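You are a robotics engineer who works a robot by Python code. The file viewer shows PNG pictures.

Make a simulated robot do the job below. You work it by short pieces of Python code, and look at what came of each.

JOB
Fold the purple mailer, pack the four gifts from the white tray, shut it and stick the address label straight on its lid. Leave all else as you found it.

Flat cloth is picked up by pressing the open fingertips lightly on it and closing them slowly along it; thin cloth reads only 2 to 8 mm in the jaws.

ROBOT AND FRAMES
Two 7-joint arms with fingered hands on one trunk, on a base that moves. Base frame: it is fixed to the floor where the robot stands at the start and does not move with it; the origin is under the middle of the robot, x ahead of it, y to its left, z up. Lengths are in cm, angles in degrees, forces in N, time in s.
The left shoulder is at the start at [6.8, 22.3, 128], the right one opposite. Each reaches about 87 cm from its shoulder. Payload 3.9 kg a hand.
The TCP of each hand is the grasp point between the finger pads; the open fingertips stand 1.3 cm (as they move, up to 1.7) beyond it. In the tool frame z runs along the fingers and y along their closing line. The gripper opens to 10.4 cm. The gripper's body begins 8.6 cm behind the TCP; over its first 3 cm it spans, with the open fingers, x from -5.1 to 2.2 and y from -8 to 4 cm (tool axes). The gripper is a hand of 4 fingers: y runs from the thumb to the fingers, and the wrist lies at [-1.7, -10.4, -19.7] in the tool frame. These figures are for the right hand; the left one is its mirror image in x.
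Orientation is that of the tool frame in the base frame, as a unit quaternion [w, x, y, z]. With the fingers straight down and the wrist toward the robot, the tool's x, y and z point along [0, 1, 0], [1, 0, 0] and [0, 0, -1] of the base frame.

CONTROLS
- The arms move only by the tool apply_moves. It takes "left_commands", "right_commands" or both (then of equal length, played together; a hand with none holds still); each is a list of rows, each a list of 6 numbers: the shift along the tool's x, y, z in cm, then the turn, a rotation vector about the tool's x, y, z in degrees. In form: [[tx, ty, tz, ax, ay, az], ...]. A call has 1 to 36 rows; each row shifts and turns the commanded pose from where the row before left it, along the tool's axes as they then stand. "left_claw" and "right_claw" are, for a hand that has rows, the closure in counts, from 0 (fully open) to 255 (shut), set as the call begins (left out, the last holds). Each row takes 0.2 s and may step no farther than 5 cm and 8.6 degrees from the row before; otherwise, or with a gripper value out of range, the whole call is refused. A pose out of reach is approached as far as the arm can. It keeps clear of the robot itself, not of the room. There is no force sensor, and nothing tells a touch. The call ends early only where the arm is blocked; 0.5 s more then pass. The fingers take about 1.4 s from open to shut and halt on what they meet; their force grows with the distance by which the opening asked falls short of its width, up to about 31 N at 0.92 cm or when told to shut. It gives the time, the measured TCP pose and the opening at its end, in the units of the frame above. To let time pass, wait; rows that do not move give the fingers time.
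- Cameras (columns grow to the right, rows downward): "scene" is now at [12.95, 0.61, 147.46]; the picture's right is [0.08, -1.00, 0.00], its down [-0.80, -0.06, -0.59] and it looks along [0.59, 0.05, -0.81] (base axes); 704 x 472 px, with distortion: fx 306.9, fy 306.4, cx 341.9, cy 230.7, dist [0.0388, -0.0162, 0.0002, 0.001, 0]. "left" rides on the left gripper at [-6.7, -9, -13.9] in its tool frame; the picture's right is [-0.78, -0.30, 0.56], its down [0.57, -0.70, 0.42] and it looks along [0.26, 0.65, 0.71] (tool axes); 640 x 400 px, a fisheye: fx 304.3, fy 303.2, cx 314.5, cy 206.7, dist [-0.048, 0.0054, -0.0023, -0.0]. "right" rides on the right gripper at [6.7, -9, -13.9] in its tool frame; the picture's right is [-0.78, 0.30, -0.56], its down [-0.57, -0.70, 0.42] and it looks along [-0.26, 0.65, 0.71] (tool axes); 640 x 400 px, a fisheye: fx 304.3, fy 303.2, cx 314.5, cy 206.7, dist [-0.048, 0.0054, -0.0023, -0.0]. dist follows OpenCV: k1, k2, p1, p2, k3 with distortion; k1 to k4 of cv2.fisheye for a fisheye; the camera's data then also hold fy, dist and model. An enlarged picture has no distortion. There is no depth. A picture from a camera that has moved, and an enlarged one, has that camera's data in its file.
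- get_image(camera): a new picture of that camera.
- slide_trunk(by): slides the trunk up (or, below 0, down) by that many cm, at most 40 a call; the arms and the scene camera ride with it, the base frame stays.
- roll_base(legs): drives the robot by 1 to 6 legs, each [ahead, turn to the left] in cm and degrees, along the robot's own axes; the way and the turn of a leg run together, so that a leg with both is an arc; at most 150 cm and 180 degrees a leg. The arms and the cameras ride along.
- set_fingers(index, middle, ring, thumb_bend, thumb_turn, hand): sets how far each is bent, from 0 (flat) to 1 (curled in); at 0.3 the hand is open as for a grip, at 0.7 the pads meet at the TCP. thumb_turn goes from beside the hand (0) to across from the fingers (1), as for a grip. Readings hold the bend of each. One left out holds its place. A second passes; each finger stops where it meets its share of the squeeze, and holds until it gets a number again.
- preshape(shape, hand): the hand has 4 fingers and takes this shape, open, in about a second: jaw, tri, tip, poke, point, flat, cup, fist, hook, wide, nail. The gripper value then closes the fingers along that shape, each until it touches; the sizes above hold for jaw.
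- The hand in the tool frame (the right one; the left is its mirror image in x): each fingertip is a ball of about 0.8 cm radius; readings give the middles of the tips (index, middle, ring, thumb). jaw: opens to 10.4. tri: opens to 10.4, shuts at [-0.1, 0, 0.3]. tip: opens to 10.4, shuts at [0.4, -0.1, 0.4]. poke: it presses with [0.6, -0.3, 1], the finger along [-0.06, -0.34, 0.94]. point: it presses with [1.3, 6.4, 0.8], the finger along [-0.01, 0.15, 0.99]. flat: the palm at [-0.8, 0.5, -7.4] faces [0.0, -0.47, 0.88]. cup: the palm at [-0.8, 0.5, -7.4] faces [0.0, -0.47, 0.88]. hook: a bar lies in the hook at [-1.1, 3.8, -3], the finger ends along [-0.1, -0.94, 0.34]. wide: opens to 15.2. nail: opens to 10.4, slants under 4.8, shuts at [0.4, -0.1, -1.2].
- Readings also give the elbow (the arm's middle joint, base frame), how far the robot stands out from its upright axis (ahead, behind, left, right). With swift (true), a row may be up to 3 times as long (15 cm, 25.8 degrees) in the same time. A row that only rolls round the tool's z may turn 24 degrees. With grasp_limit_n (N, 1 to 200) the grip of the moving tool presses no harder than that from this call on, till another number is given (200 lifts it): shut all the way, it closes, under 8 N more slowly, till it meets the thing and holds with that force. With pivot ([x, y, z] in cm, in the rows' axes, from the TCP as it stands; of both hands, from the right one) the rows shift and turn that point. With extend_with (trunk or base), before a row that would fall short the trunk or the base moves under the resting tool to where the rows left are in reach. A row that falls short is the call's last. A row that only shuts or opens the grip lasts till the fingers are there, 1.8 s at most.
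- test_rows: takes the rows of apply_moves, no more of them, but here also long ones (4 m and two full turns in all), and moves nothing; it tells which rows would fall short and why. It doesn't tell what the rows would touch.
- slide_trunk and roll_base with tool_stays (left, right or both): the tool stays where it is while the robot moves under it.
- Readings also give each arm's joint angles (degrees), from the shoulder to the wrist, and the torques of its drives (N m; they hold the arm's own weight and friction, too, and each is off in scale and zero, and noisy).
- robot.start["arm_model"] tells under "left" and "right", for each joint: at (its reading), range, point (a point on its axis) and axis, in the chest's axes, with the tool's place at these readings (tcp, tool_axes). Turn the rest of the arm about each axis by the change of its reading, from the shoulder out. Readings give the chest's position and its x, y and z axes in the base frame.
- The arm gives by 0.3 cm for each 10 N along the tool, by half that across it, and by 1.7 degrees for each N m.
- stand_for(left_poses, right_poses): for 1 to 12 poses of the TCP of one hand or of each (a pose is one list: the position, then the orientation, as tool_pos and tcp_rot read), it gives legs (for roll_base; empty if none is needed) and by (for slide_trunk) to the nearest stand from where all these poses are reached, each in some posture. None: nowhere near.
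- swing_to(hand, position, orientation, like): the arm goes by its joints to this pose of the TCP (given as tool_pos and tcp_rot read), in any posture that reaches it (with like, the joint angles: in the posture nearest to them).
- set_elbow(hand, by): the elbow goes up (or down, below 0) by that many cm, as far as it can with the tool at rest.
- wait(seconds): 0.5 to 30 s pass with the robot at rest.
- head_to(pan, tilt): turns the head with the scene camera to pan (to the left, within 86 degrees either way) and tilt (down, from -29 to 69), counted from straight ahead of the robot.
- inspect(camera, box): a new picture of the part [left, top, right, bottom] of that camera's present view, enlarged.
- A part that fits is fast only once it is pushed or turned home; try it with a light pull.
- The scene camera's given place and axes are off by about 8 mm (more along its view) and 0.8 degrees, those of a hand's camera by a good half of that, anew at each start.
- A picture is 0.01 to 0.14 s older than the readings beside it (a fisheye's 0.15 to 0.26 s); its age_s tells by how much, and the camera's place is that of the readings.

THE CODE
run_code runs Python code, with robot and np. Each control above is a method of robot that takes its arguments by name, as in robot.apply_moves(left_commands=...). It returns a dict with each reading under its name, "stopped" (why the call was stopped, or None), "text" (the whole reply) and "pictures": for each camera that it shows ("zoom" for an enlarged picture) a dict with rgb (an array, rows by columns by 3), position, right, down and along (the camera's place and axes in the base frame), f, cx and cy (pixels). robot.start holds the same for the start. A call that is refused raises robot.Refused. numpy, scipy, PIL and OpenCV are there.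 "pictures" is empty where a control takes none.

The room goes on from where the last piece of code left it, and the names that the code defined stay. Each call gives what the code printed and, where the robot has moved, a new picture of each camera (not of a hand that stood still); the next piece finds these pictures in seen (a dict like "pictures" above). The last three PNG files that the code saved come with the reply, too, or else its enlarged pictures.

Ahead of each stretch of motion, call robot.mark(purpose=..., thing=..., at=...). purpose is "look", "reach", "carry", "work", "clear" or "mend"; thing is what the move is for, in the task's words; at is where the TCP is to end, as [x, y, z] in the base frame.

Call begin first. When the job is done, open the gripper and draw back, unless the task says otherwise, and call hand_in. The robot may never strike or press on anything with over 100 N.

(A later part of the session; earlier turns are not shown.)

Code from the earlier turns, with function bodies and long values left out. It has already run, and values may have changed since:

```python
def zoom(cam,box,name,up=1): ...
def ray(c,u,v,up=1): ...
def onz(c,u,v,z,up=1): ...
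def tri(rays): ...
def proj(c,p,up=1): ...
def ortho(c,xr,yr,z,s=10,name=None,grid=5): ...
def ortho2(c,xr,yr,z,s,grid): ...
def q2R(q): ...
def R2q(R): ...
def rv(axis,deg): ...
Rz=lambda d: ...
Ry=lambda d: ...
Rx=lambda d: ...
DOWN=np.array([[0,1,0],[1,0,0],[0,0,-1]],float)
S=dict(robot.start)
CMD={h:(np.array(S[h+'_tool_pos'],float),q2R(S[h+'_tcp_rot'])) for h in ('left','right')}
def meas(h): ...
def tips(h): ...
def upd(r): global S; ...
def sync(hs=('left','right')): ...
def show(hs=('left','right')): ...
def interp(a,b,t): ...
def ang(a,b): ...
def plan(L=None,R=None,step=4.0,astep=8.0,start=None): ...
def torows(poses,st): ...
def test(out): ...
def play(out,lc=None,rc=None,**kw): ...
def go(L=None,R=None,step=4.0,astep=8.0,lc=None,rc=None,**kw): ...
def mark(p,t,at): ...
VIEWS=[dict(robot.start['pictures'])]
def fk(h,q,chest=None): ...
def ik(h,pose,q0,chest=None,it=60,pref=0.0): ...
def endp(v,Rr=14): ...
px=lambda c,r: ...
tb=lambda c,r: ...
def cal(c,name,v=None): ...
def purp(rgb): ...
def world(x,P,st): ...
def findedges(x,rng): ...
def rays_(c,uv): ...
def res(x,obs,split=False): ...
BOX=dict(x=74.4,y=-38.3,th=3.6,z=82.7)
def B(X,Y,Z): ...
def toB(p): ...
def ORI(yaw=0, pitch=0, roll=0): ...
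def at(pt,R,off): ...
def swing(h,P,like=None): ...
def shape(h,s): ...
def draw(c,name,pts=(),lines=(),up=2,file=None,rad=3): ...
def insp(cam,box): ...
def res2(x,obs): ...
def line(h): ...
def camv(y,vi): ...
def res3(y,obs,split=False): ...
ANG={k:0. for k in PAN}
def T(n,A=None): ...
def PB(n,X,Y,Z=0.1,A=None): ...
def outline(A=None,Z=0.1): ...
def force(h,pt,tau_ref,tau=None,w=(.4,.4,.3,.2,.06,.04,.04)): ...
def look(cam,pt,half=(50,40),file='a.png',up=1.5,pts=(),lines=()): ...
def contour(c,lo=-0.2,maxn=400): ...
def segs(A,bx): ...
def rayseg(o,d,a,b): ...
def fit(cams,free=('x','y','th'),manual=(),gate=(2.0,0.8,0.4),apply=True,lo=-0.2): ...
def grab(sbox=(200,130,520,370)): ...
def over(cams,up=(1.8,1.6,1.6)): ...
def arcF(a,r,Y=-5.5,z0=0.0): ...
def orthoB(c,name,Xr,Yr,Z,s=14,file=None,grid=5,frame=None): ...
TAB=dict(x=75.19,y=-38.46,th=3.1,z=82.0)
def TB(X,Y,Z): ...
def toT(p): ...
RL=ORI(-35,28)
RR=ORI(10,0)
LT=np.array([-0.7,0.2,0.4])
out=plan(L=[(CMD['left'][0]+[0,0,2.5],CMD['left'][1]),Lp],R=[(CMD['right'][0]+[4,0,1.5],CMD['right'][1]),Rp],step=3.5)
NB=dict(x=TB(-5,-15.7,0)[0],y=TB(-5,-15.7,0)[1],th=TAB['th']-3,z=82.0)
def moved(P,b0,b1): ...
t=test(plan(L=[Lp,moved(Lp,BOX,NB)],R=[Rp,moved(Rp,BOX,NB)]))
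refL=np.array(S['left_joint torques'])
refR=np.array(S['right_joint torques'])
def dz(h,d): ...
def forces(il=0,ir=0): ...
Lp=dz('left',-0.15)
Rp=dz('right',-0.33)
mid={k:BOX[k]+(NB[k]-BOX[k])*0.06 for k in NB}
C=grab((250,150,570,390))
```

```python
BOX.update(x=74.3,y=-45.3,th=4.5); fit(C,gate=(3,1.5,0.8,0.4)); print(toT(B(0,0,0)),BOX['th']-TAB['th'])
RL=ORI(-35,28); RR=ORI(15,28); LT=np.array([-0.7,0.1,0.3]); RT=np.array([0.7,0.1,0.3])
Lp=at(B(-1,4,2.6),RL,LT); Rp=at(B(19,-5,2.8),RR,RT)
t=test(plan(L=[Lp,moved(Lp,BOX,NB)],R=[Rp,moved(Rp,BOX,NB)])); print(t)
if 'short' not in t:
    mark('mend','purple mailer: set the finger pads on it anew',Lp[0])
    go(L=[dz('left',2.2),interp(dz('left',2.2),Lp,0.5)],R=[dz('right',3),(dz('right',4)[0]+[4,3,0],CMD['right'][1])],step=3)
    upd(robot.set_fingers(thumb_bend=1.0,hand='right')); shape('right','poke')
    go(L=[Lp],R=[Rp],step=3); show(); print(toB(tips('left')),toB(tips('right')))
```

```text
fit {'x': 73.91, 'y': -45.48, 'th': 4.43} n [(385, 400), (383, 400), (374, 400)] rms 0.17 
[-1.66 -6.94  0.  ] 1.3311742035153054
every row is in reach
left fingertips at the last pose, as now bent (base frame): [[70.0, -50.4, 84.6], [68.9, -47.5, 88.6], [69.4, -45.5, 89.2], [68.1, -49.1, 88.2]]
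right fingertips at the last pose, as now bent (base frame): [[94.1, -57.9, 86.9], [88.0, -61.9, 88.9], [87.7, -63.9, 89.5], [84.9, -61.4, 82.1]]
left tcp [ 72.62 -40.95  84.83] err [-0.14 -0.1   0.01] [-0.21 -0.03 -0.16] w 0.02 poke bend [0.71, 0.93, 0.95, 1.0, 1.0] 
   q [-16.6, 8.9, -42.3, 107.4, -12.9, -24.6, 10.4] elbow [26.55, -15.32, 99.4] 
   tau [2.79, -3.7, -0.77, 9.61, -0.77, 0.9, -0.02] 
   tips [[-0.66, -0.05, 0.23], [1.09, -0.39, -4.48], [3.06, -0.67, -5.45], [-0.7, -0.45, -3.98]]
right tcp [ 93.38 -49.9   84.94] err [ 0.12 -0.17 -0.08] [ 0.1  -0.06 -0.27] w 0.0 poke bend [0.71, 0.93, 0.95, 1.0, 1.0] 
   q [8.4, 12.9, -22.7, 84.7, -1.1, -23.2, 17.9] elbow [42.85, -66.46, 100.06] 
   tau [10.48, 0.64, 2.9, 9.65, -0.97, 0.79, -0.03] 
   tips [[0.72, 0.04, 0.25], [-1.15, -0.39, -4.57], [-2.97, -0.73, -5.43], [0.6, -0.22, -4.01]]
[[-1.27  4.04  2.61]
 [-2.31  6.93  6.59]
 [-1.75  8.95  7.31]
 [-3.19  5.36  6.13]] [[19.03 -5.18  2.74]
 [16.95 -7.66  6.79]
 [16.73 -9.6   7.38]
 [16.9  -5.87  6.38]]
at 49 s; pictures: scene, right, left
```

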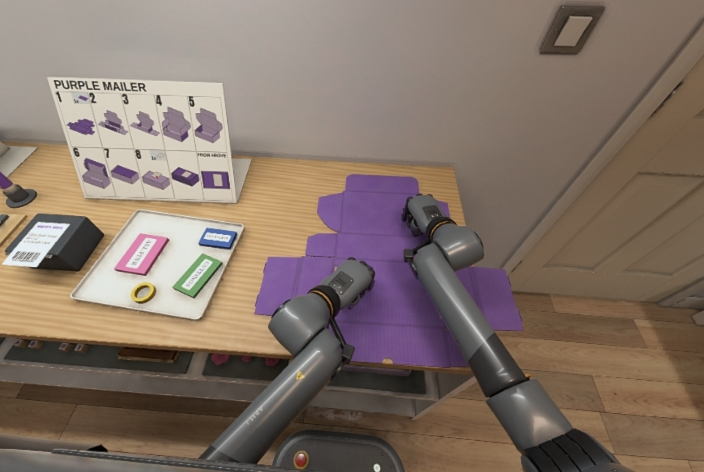

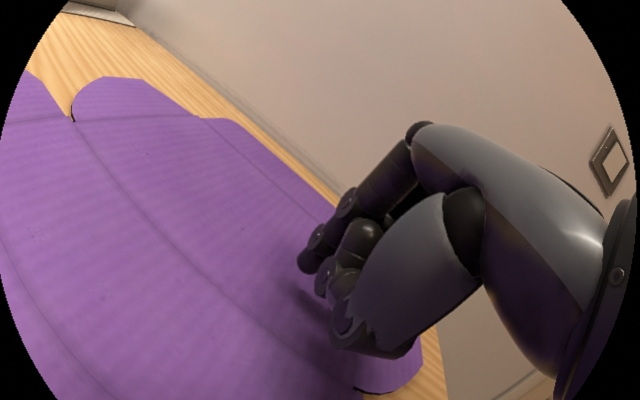

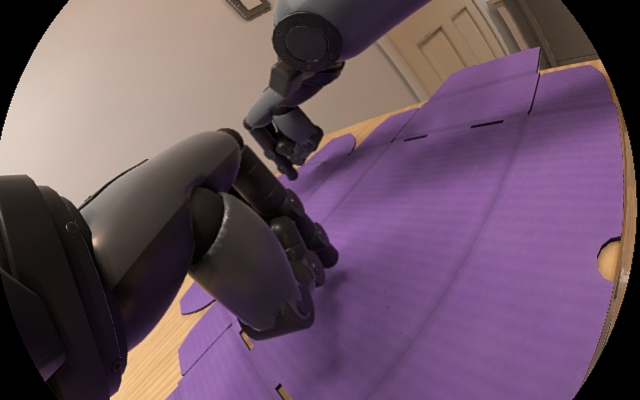

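```python
refL=np.array(S['left_joint torques']); refR=np.array(S['right_joint torques'])
Lp=dz('left',-2.05); Rp=dz('right',-2.05); B0=dict(BOX)
bl=lambda t:{k:B0[k]+(NB[k]-B0[k])*t for k in NB}
mark('work','purple mailer: slide it over the table corner',moved(Lp,B0,NB)[0])
go(L=[Lp,Lp,moved(Lp,B0,bl(.5))],R=[Rp,Rp,moved(Rp,B0,bl(.5))],step=[0.75,1,0.9]); line('left'); line('right'); forces()
BOX.update(bl(0.4)); C=grab((250,150,570,390)); fit(C,gate=(4,2,0.8,0.4)); draw(C[0][1],'scene',lines=outline(),file='a.png'); print(toT(B(0,0,0)),BOX['th']-TAB['th'],bl(.5))
```

```text
l cmdz 82.77 err [0.09 0.03 0.41] [-0.26 -0.4   0.04] tau [1.12, -4.17, -2.62, 5.4, -0.11, -0.01, -0.06] tips [-0.66, -0.05, 0.23] [-0.7, -0.45, -3.98]
r cmdz 82.97 err [0.09 0.04 0.2 ] [ 0.07 -0.38 -0.17] tau [7.78, 2.68, 3.26, 7.94, -0.81, 0.14, -0.08] tips [0.69, 0.05, 0.32] [0.6, -0.22, -4.01]
FL (array([-2.89,  6.51,  9.47]), 3.5211846200424697) [-2.63 -0.15  0.95] | FR (array([2.23, 1.61, 1.82]), 4.2611628998791335) [ 17.09 -10.03   0.91]
fit {'x': 73.4, 'y': -47.02, 'th': 4.12} n [(384, 400), (400, 400), (306, 400)] rms 0.22 
[-2.25 -8.46  0.  ] 1.0236037645720146 {'x': np.float64(72.47898540880757), 'y': np.float64(-49.943503765446835), 'th': 2.265587101757653, 'z': 82.0}
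at 51 s; pictures: scene, right, left, a.png
```

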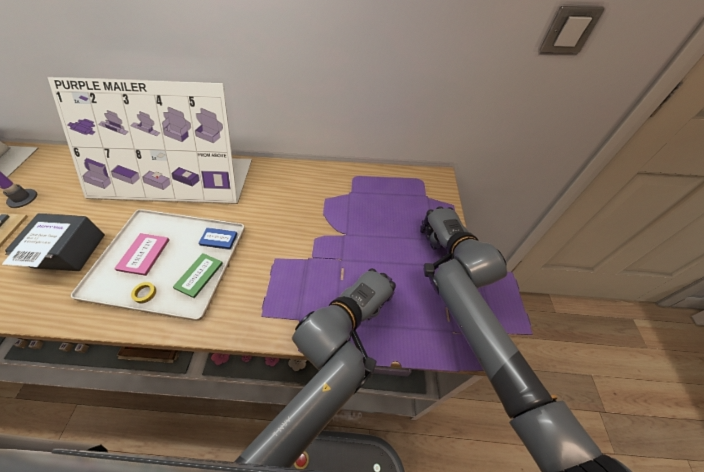

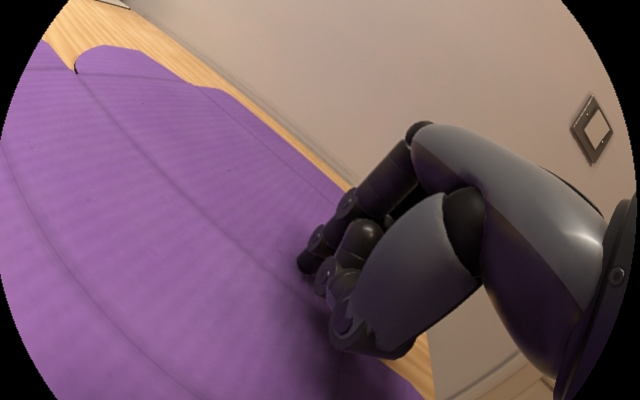

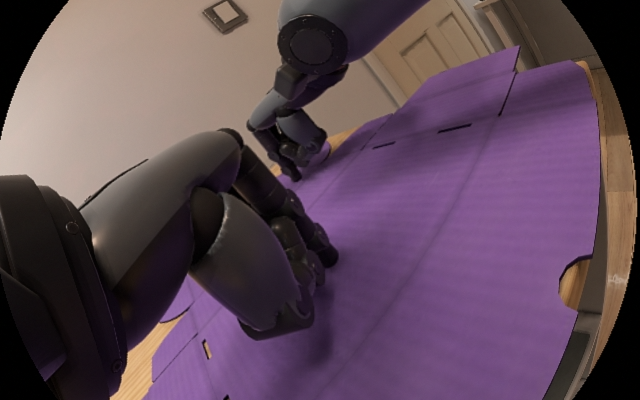

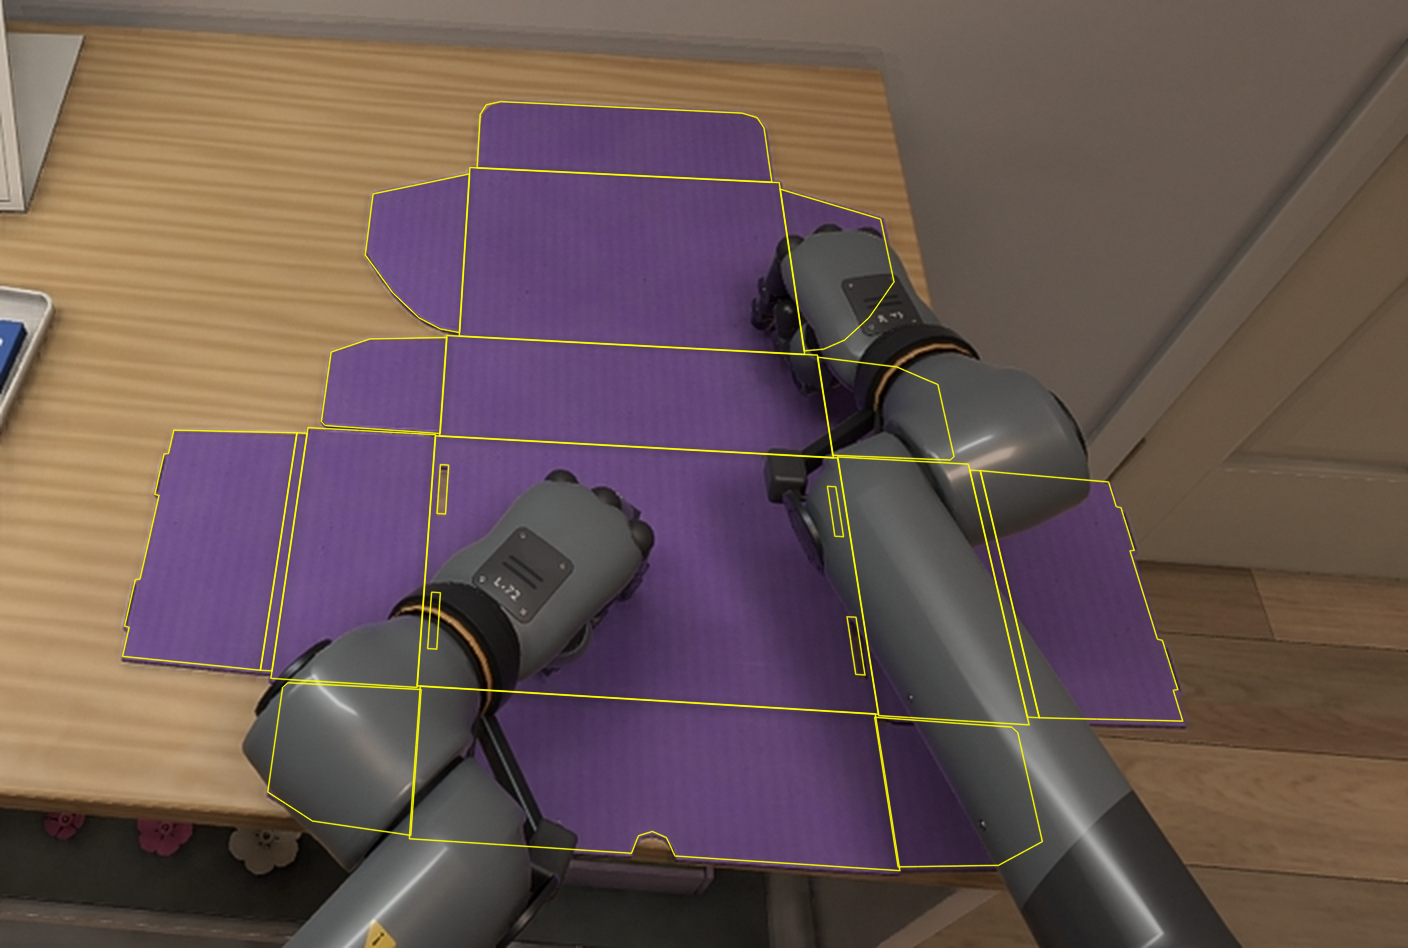

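```python
LT=np.array([-0.66,-0.05,0.23]); RL=CMD['left'][1]
P1=at(B(12.6,21.0,2.6),RL,LT); P2=at(B(12.6,20.6,0.68),RL,LT); P3=at(B(12.6-1.6,20.2-7.4,0.68),RL,LT)
Rh=(TB(22,-30,9),Rz(TAB['th']-3)@DOWN)
out=plan(L=[dz('left',2.0),P1,P2,P3],R=[dz('right',3),Rh,None,None],step=[2,4,1,1.0]); t=test(out); print(t)
if 'short' not in t:
    mark('mend','purple mailer: push it by its edge over the table corner',P3[0])
    play(out); line('left')
    BOX.update(x=BOX['x']-1.2,y=BOX['y']-7.2,th=BOX['th']-2); C=grab((250,150,570,390)); fit(C,gate=(4,2,0.8,0.4)); draw(C[0][1],'scene',lines=outline(),file='a.png'); print(toT(B(0,0,0)),BOX['th']-TAB['th'])
```

```text
every row is in reach
left fingertips at the last pose, as now bent (base frame): [[83.6, -33.6, 82.6], [82.3, -30.7, 86.7], [82.8, -28.7, 87.3], [81.6, -32.3, 86.2]]
right fingertips at the last pose, as now bent (base frame): [[98.7, -66.6, 90.7], [98.3, -68.4, 95.6], [98.0, -70.3, 96.4], [98.4, -66.7, 95.0]]
l cmdz 82.91 err [ 0.02 -0.09  0.04] [ 0.05  0.02 -0.01] tau [7.38, 0.15, 2.44, 8.03, -0.45, 0.68, -0.02] tips [-0.66, -0.05, 0.23] [-0.75, -0.34, -4.0]
fit {'x': 72.34, 'y': -53.91, 'th': 0.72} n [(294, 400), (400, 400), (383, 400)] rms 0.15 
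[ -3.68 -15.27   0.  ] -2.3752108624134456
at 55 s; pictures: scene, right, left, a.png
```

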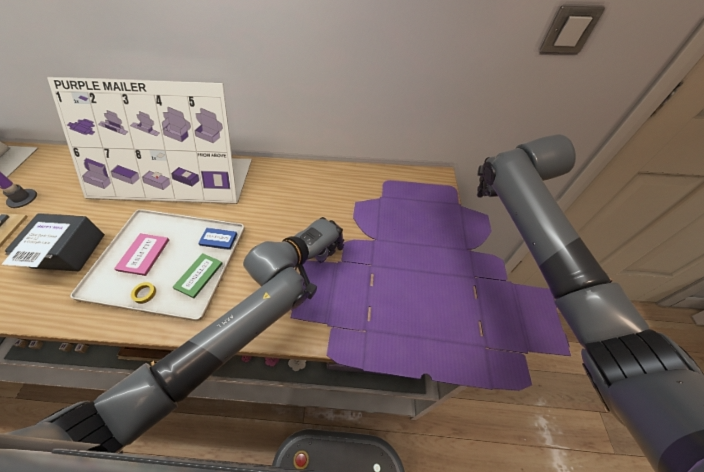

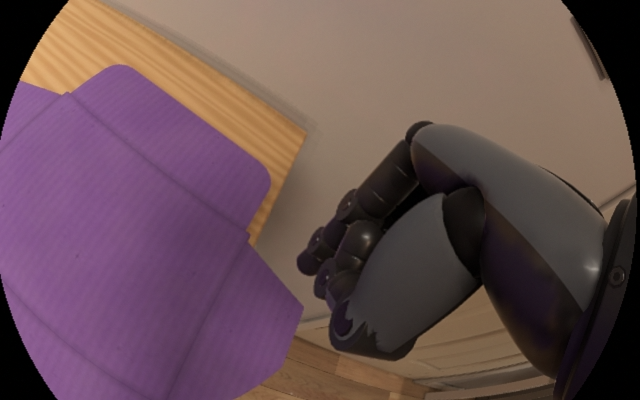

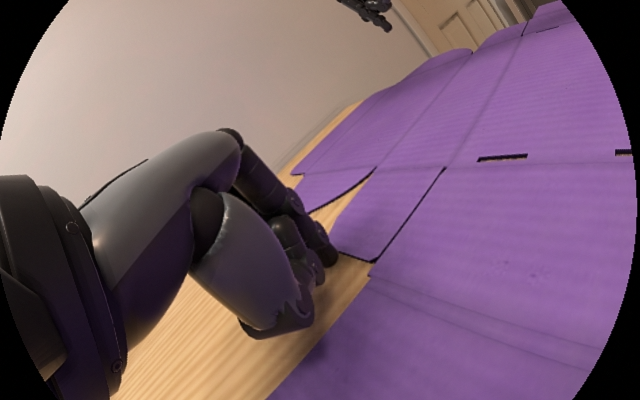

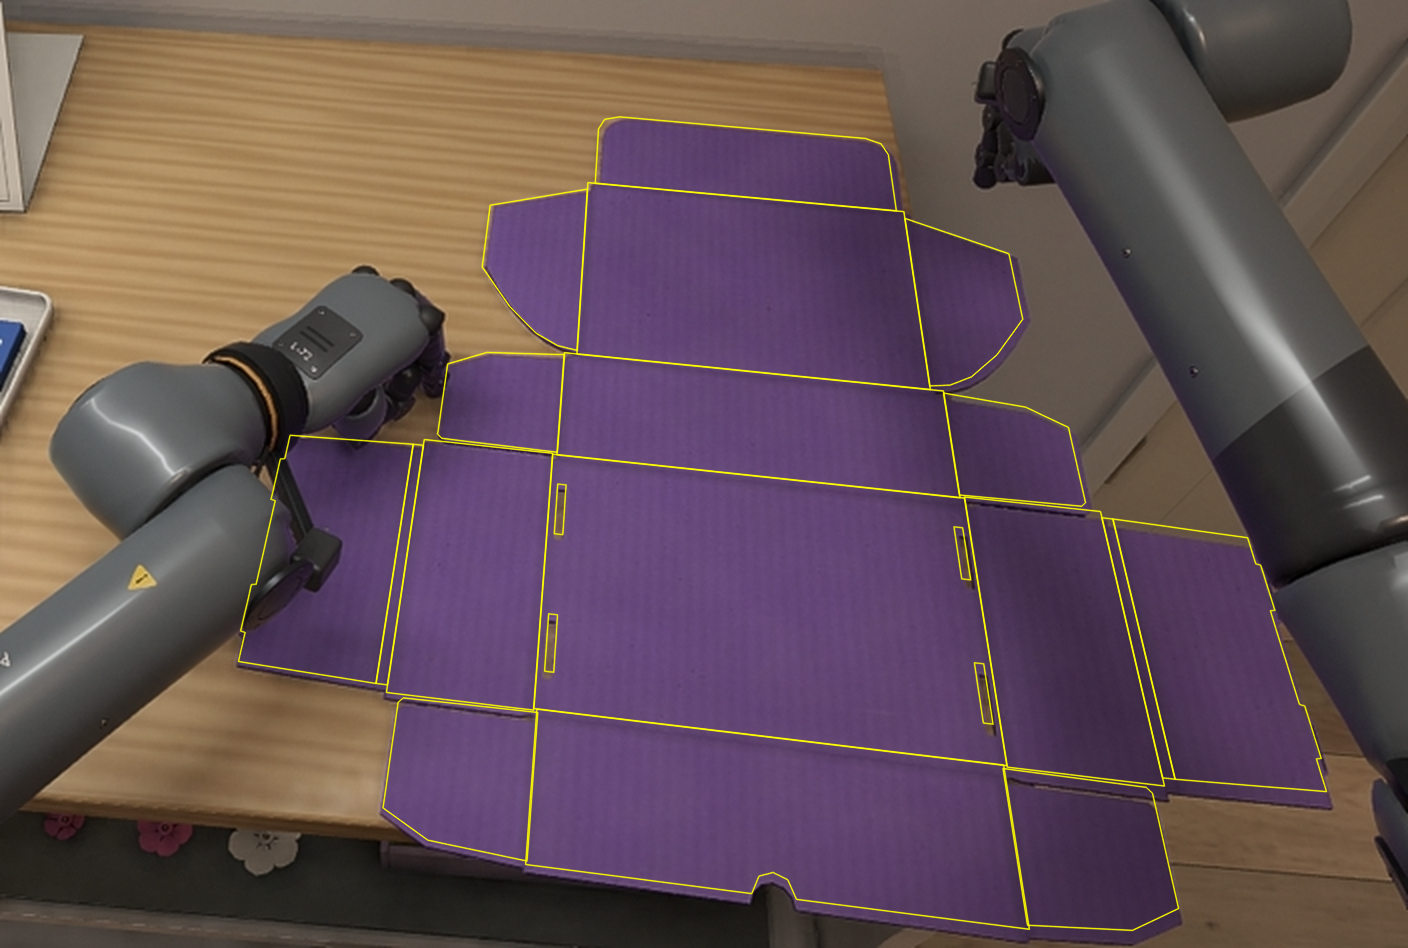

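```python
C=grab((250,150,590,400))
for c in C: fit([c],gate=(1.5,0.8,0.4),apply=False)
fit(C[:1],free=('x','y','th','OR'),gate=(1.5,0.8,0.4))
print(S['robot x, y, heading'],S['chest position'],C[0][1]['position'],VIEWS[2]['scene']['position'],C[0][1]['right'],VIEWS[2]['scene']['right'])
over(C)
```

```text
fit {'x': 71.81, 'y': -53.97, 'th': 0.12} n [(367, 400)] rms 0.16 
fit {'x': 72.4, 'y': -53.67, 'th': 0.36} n [(400, 400)] rms 0.13 
fit {'x': 72.34, 'y': -53.93, 'th': 0.53} n [(376, 400)] rms 0.11 
fit {'x': 71.8, 'y': -53.93, 'th': 0.07, 'OR': 0.78} n [(368, 400)] rms 0.16 
[27.53, -39.71, 3.0] [27.31, -39.89, 127.97] [ 40.24 -38.61 147.43] [ 40.24 -38.63 147.46] [ 0.13 -0.99 -0.  ] [ 0.13 -0.99 -0.  ]
at 55 s; pictures: a.png, b.png, c.png
```

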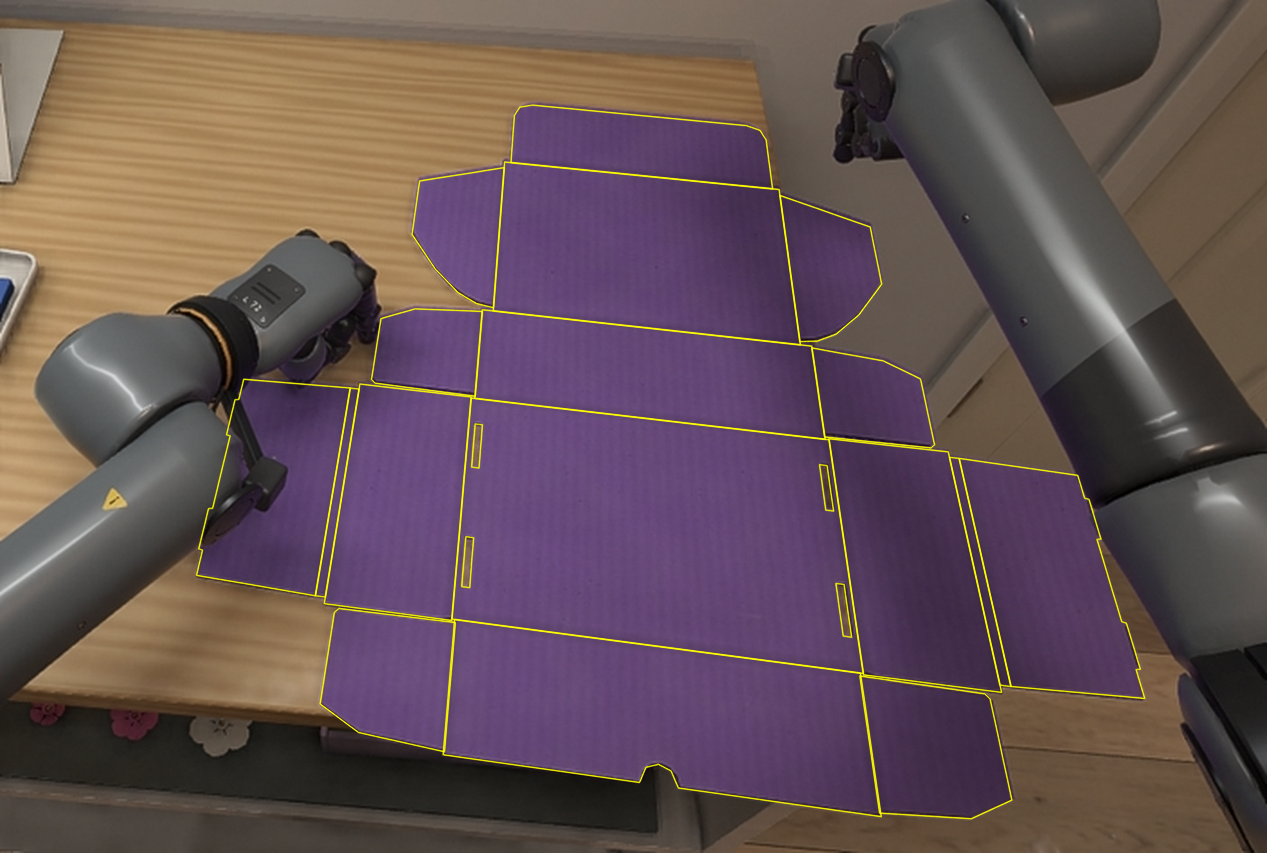

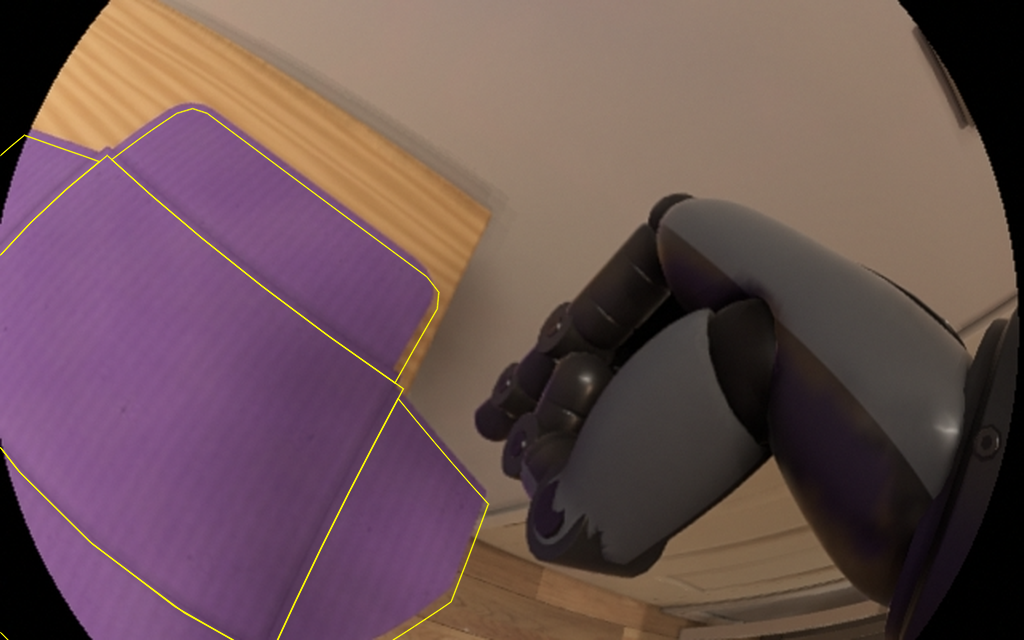

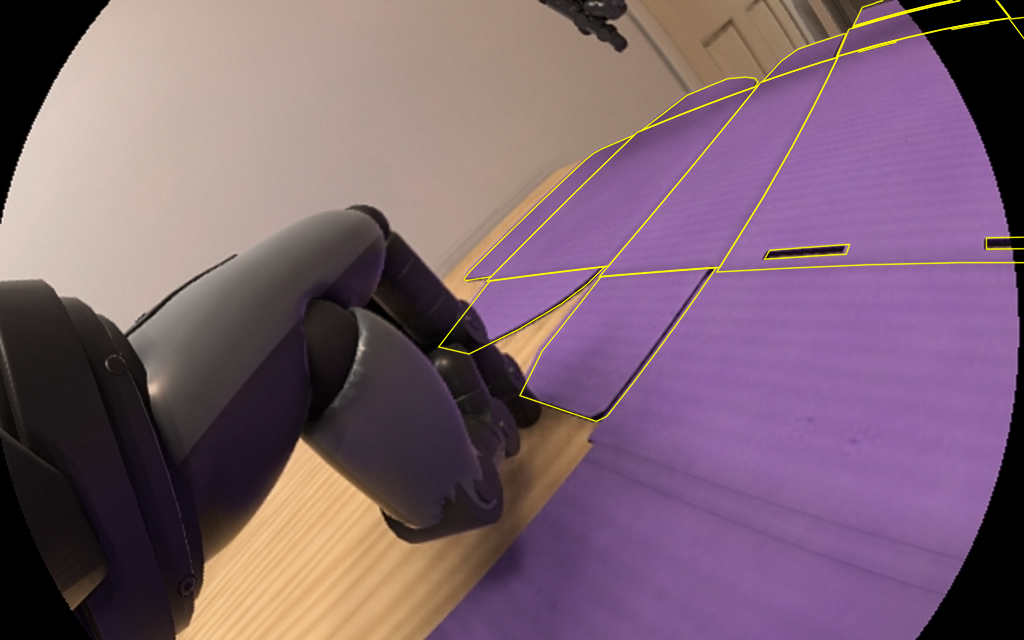

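```python
BOX.update(x=72.05,y=-53.9,th=0.2); ANG['OR']=0
RL=ORI(-38,28)
Rh=(B(29,-16,7),ORI(0,0))
out=plan(L=[(CMD['left'][0]+[0,0.6,2.2],CMD['left'][1]),at(B(-1,4,2.6),RL,LT),at(B(-1,4,0.45),RL,LT)],R=[None,Rh,None],step=[2.3,4,0.8]); t=test(out); print(t)
if 'short' not in t:
    mark('reach','purple mailer: hold its floor, hook the lid',Rh[0])
    shape('right','hook'); play(out); show(); print(toB(tips('right')))
    za=insp('right',[230,90,470,400]); draw(za,'right',tips('right'),up=1.5,file='a.png')
    zb=look('left',tips('right')[0]+[0,0,3],(50,40),'b.png',pts=tips('right'))
```

```text
every row is in reach
left fingertips at the last pose, as now bent (base frame): [[71.1, -50.1, 82.5], [70.2, -47.0, 86.5], [70.8, -45.1, 87.2], [69.3, -48.6, 86.1]]
right fingertips at the last pose, as now bent (base frame): [[101.1, -69.2, 88.8], [100.7, -71.0, 93.7], [100.4, -72.9, 94.5], [100.7, -69.3, 93.1]]
left tcp [ 71.38 -49.29  83.18] err [-0.01  0.05  0.5 ] [-0.52 -0.23 -0.09] w 0.02 poke bend [0.71, 0.93, 0.95, 1.0, 1.0] 
   q [-13.3, 2.0, -47.9, 97.5, -15.1, -21.8, 8.3] elbow [28.59, -18.66, 99.28] 
   tau [1.36, -4.58, -1.5, 4.53, -0.15, -0.41, -0.11] 
   tips [[-0.67, -0.14, 0.3], [1.09, -0.39, -4.48], [3.06, -0.67, -5.45], [-0.73, -0.38, -4.0]]
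right tcp [101.16 -69.97  89.19] err [ 0.05 -0.17  0.19] [-0.24 -0.08  0.04] w 4.02 hook bend [0.6, 0.52, 0.57, 0.35, 0.14] 
   q [34.4, 29.0, -16.9, 63.9, 26.2, -56.1, 16.0] elbow [55.91, -72.01, 108.75] 
   tau [15.91, 7.1, 5.0, 7.79, -1.05, 0.6, 0.04] 
   tips [[1.04, 3.41, -1.67], [-1.12, 3.76, -0.99], [-3.3, 3.23, -1.57], [4.97, 4.84, -4.08]]
[[ 32.46 -15.12   8.86]
 [ 32.81 -17.28   8.19]
 [ 32.28 -19.46   8.78]
 [ 33.88 -11.18  11.26]]
at 60 s; pictures: scene, right, left, a.png, b.png
```

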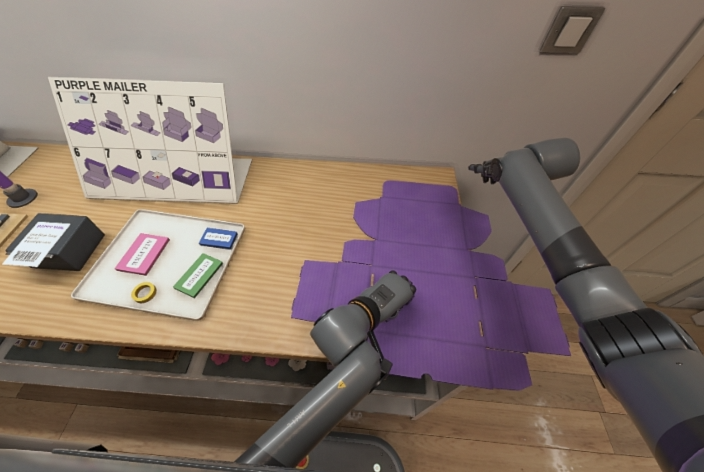

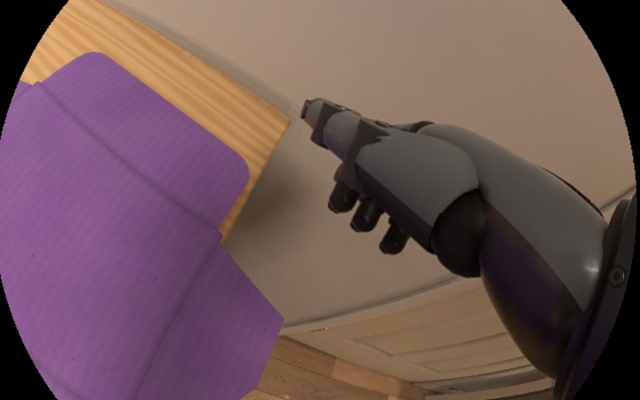

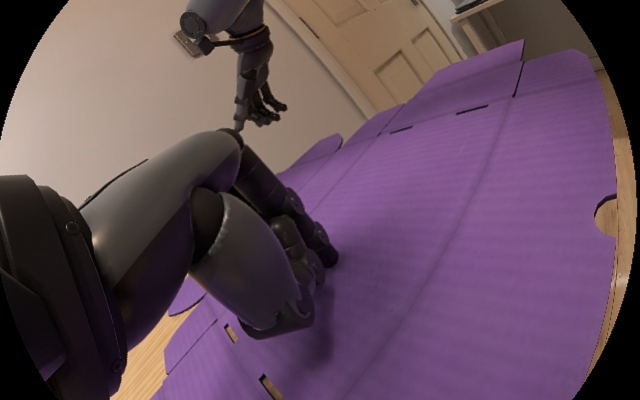

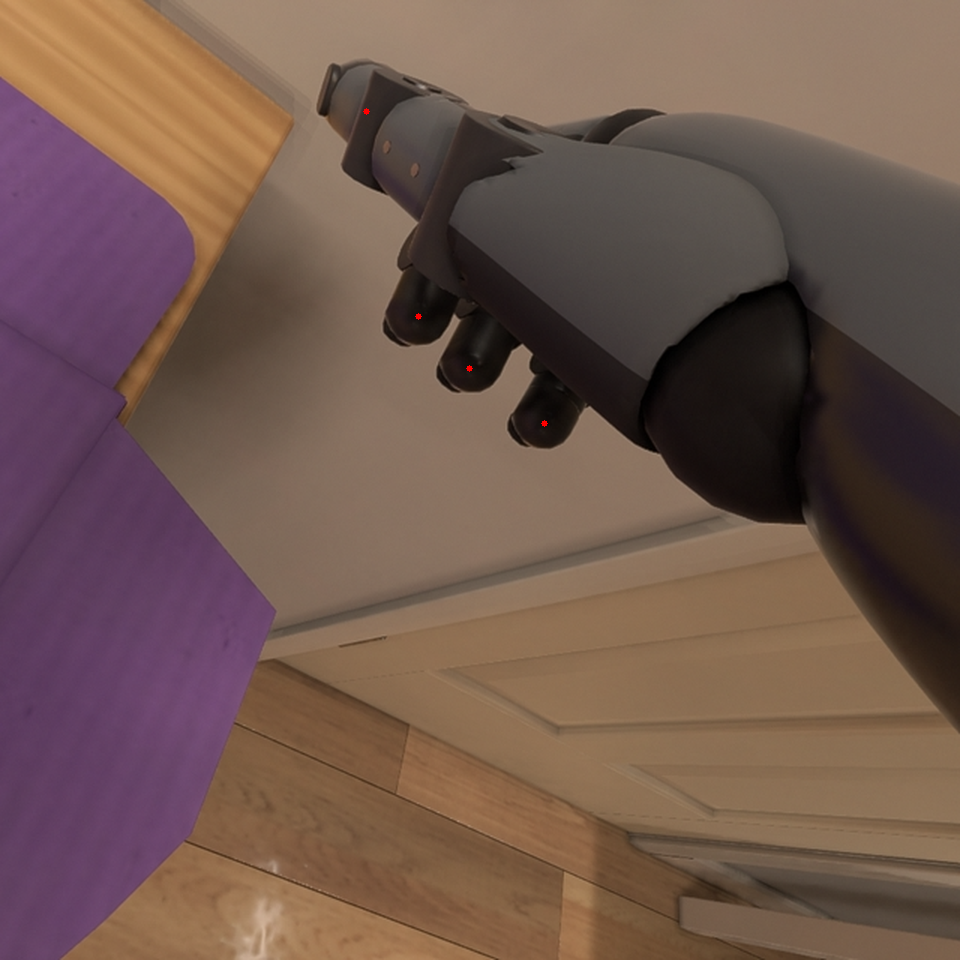

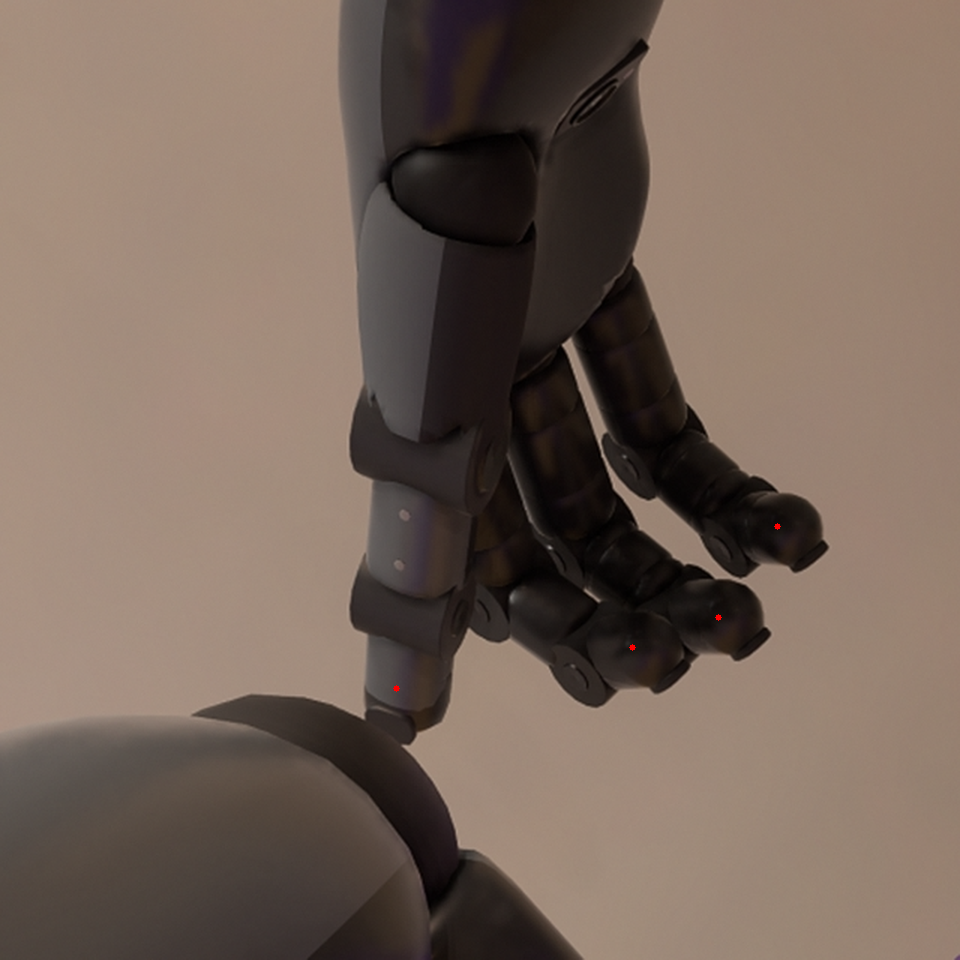

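```python
RR=ORI(0,-10); HI=np.array([1.04,3.41,-1.67])
def arcB(a,r=19.9,Y=-14.1,off=1.05):
    a=np.radians(a); return B(7.92+r*np.cos(a)+off*np.sin(a),Y,0.1+r*np.sin(a)-off*np.cos(a))
W=[at(B(31.3,-14.1,3),RR,HI),at(B(31.2,-14.1,-1.15),RR,HI),at(B(27.8,-14.1,-1.1),RR,HI)]
t=test(plan(R=W+[at(arcB(a),RR,HI) for a in range(10,121,10)])); print(t)
q,e,mg,_=ik('right',W[1],S['right_joint angles']); print(q,e)
```

```text
every row is in reach
right fingertips at the last pose, as now bent (base frame): [[70.9, -68.1, 99.8], [71.2, -70.2, 99.2], [70.7, -72.4, 99.8], [72.7, -64.1, 102.1]]
[ 44.6   22.3  -22.33  35.85  32.46 -49.24   9.75] 8.494549051058024e-14
at 60 s; pictures: scene
```

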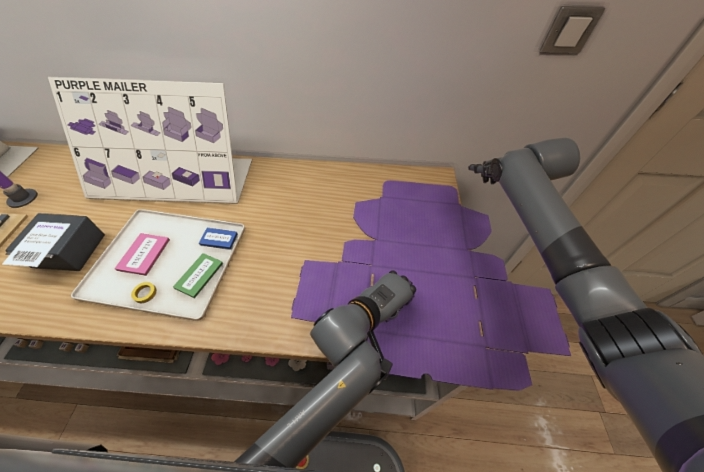

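```python
upd(robot.set_fingers(thumb_bend=1.0,thumb_turn=1.0,hand='right')); print(S['right_bend'],S['right_fingertips'])
th=S['right_fingertips'][3]
if th[1]<0.8 and th[2]<-3.3:
    HI=np.array(S['right_fingertips'][0])
    W=[at(B(31.3,-14.1,3),RR,HI),at(B(31.2,-14.1,-1.15),RR,HI),at(B(27.8,-14.1,-1.1),RR,HI)]
    mark('work','purple mailer: fold the back wall up',at(arcB(35),RR,HI)[0])
    go(R=W+[at(arcB(a),RR,HI) for a in (4,10,17,26,35)],step=[3,2,1.5,1.5,2.5,3,3.5,3.5]); line('right'); line('left')
    ANG['B']=35; C=grab((250,130,590,400)); over(C)
```

```text
[0.6, 0.52, 0.57, 1.0, 0.54] [[1.04, 3.41, -1.67], [-1.12, 3.76, -0.99], [-3.3, 3.23, -1.57], [3.08, 3.5, -3.76]]
at 61 s; pictures: scene, right
```

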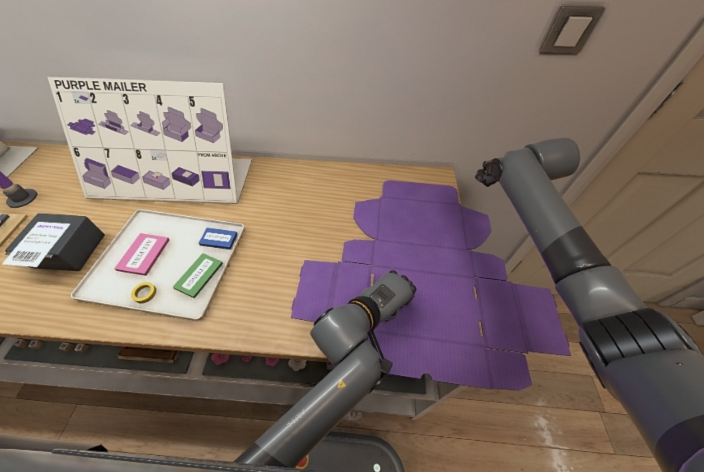

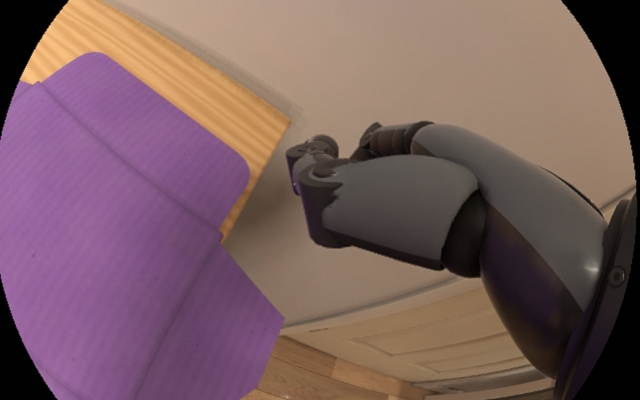

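```python
upd(robot.set_fingers(thumb_turn=1.0,hand='right')); print(S['right_bend'],S['right_fingertips'])
def hookgo():
    global HI
    HI=np.array(S['right_fingertips'][0])
    W=[at(B(31.3,-14.1,3),RR,HI),at(B(31.2,-14.1,-1.15),RR,HI),at(B(27.8,-14.1,-1.1),RR,HI)]
    mark('work','purple mailer: fold the back wall up',at(arcB(35),RR,HI)[0])
    go(R=W+[at(arcB(a),RR,HI) for a in (4,10,17,26,35)],step=[3,2,1.5,1.5,2.5,3,3.5,3.5]); line('right'); line('left')
    ANG['B']=35; C=grab((250,130,590,400)); over(C); return C
th=S['right_fingertips'][3]
if th[1]<0.8 and th[2]<-3.3: C=hookgo()
```

```text
[0.59, 0.52, 0.57, 0.96, 1.0] [[1.04, 3.41, -1.67], [-1.12, 3.76, -0.99], [-3.3, 3.23, -1.57], [1.31, 3.51, -3.3]]
at 62 s; pictures: scene, right
```

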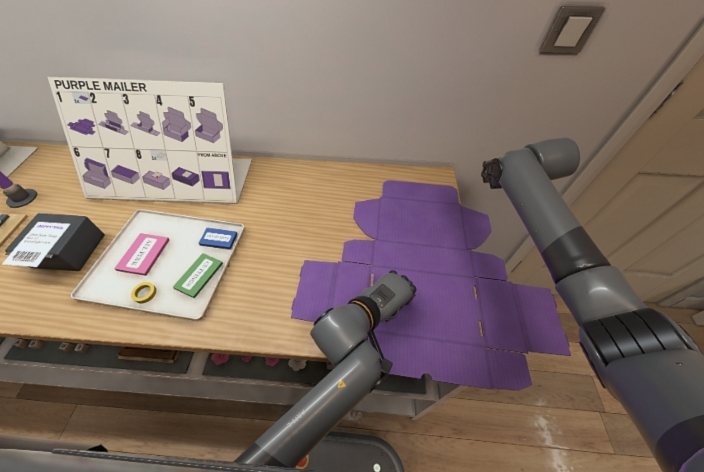

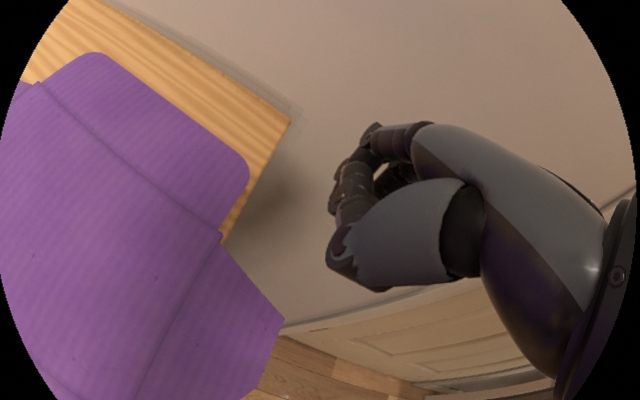

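```python
upd(robot.set_fingers(thumb_bend=0.0,hand='right')); print(S['right_bend'],S['right_fingertips'])
th=np.array(S['right_fingertips'][3]); ix=np.array(S['right_fingertips'][0])
dh=(RR@(th-ix))[2]; print(dh)
if dh>2.4 and th[1]<-5: C=hookgo()
```

```text
[0.6, 0.52, 0.57, 0.36, 0.95] [[1.04, 3.41, -1.67], [-1.12, 3.76, -0.99], [-3.3, 3.23, -1.57], [0.51, -5.48, 0.26]]
-0.3569466638545508
at 63 s; pictures: scene, right
```

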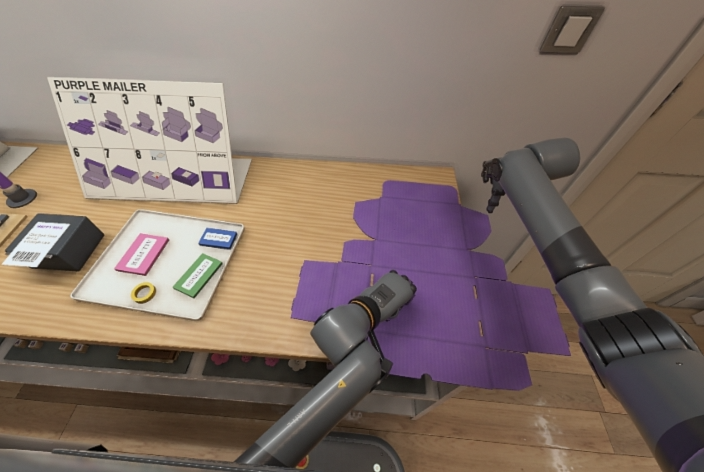

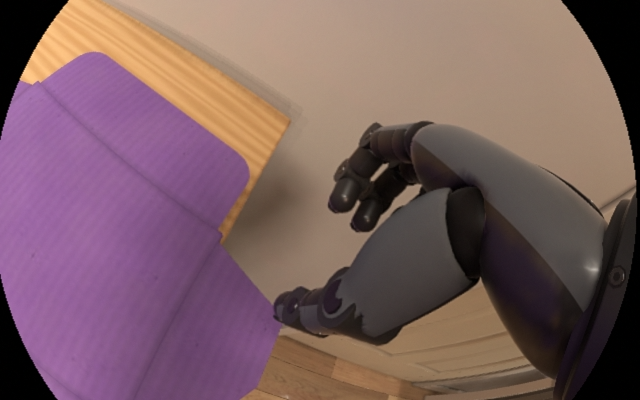

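```python
mark('reach','purple mailer: far edge of the lid flap',at(B(31.3,-14.1,3),RR,HI)[0])
go(R=[at(B(31.3,-14.1,3),RR,HI)],step=1.8); print(S['right_bend'],S['right_fingertips'])
th=np.array(S['right_fingertips'][3]); ix=np.array(S['right_fingertips'][0])
dh=(RR@(th-ix))[2]; print(dh)
if dh>2.4 and th[1]<-5: C=hookgo()
```

```text
[0.6, 0.52, 0.57, 0.07, 0.95] [[1.04, 3.41, -1.67], [-1.12, 3.76, -0.99], [-3.3, 3.23, -1.57], [0.25, -7.51, -0.56]]
0.8031014942793283
at 64 s; pictures: scene, right
```

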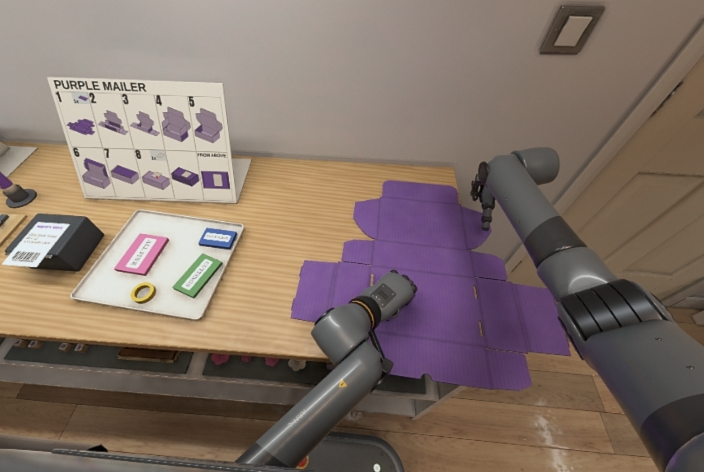

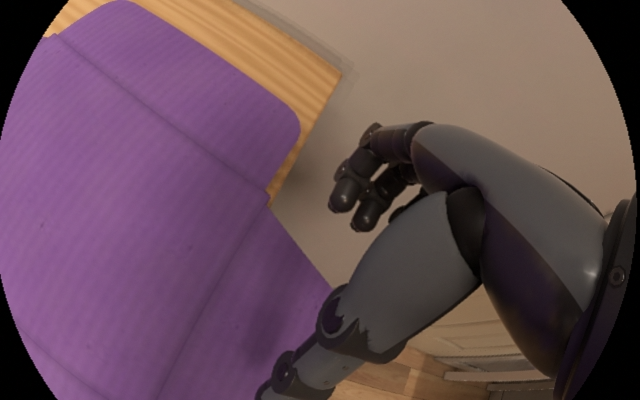

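```python
RR=ORI(25,-10); Yh=-14.6
def arcB(a,r=19.5,Y=Yh,off=1.05):
    a=np.radians(a); return B(7.92+r*np.cos(a)+off*np.sin(a),Y,0.1+r*np.sin(a)-off*np.cos(a))
W=[at(B(31.2,Yh,1.2),RR,HI),at(B(31.1,Yh,-1.15),RR,HI),at(B(27.4,Yh,-1.1),RR,HI)]
print(toB(W[2][0]+RR@np.array(S['right_fingertips']).T.T[3]),toB(W[2][0]+RR@np.array([1.2,6.5,-4.0])),toB(W[2][0]+RR@np.array([1.2,5.2,-2.1])))
t=test(plan(R=W+[at(arcB(a),RR,HI) for a in range(10,121,10)])); print(t)
if 'short' not in t:
    mark('work','purple mailer: fold the back wall up',at(arcB(35),RR,HI)[0])
    go(R=W+[at(arcB(a),RR,HI) for a in (4,10,17,26,35)],step=[3,2,1.5,1.5,2.5,3,3.5,3.5]); line('right'); line('left')
    ANG['B']=35; C=grab((250,130,590,400)); over(C)
```

```text
[ 17.81 -19.94  -0.3 ] [ 30.46 -13.     0.66] [ 29.   -13.68  -0.99]
right hand would fall short: row 5 (row 5: the arm is stretched; short by 2.1 cm and 0.0 degrees; another posture of the arm reaches the last pose; with extend_with the robot looks for a place from which the rows are in reach)
right fingertips at the last pose, as now bent (base frame): [[71.2, -68.6, 99.5], [72.3, -70.4, 98.9], [72.8, -72.6, 99.5], [61.5, -73.9, 100.4]]
at 64 s; pictures: scene
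```

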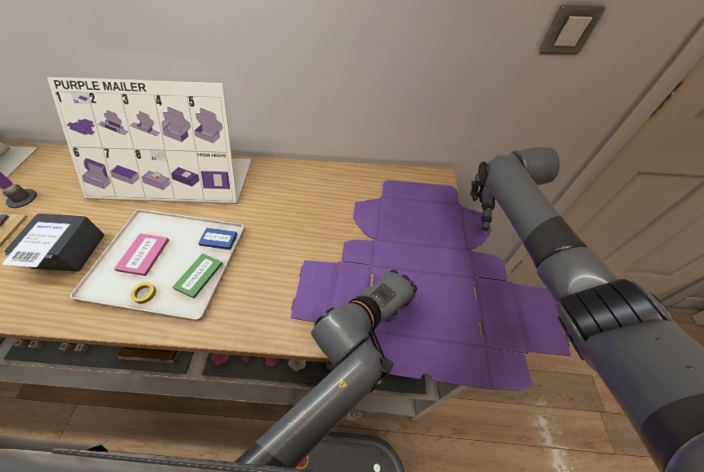

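```python
RR=ORI(29,-2)
W=[at(B(31.2,Yh,1.8),RR,HI),at(B(31.0,Yh,-1.2),RR,HI),at(B(27.4,Yh,-1.2),RR,HI)]
print(toB(W[2][0]+RR@np.array(S['right_fingertips'][3])),toB(W[2][0]+RR@np.array([1.2,6.5,-4.0])),toB(W[2][0]+RR@np.array([1.2,5.2,-2.1])))
t=test(plan(R=W+[at(arcB(a),RR,HI) for a in range(10,121,10)])); print(t)
if 'short' not in t:
    mark('work','purple mailer: fold the back wall up',at(arcB(35),RR,HI)[0])
    go(R=W+[at(arcB(a),RR,HI) for a in (4,10,17,26,35)],step=[3,2,1.5,1.5,2.5,3,3.5,3.5]); line('right'); line('left')
    ANG['B']=35; C=grab((250,130,590,400)); over(C)
```

```text
[ 18.2  -20.6   -1.93] [ 30.09 -12.92   1.02] [ 28.9  -13.59  -0.83]
right hand would fall short: row 5 (row 5: the arm is stretched; short by 1.8 cm and 0.0 degrees; another posture of the arm reaches the last pose; with extend_with the robot looks for a place from which the rows are in reach)
right fingertips at the last pose, as now bent (base frame): [[71.2, -68.6, 99.5], [72.5, -70.2, 98.9], [73.1, -72.4, 99.4], [61.9, -74.6, 98.9]]
at 64 s; pictures: scene
```

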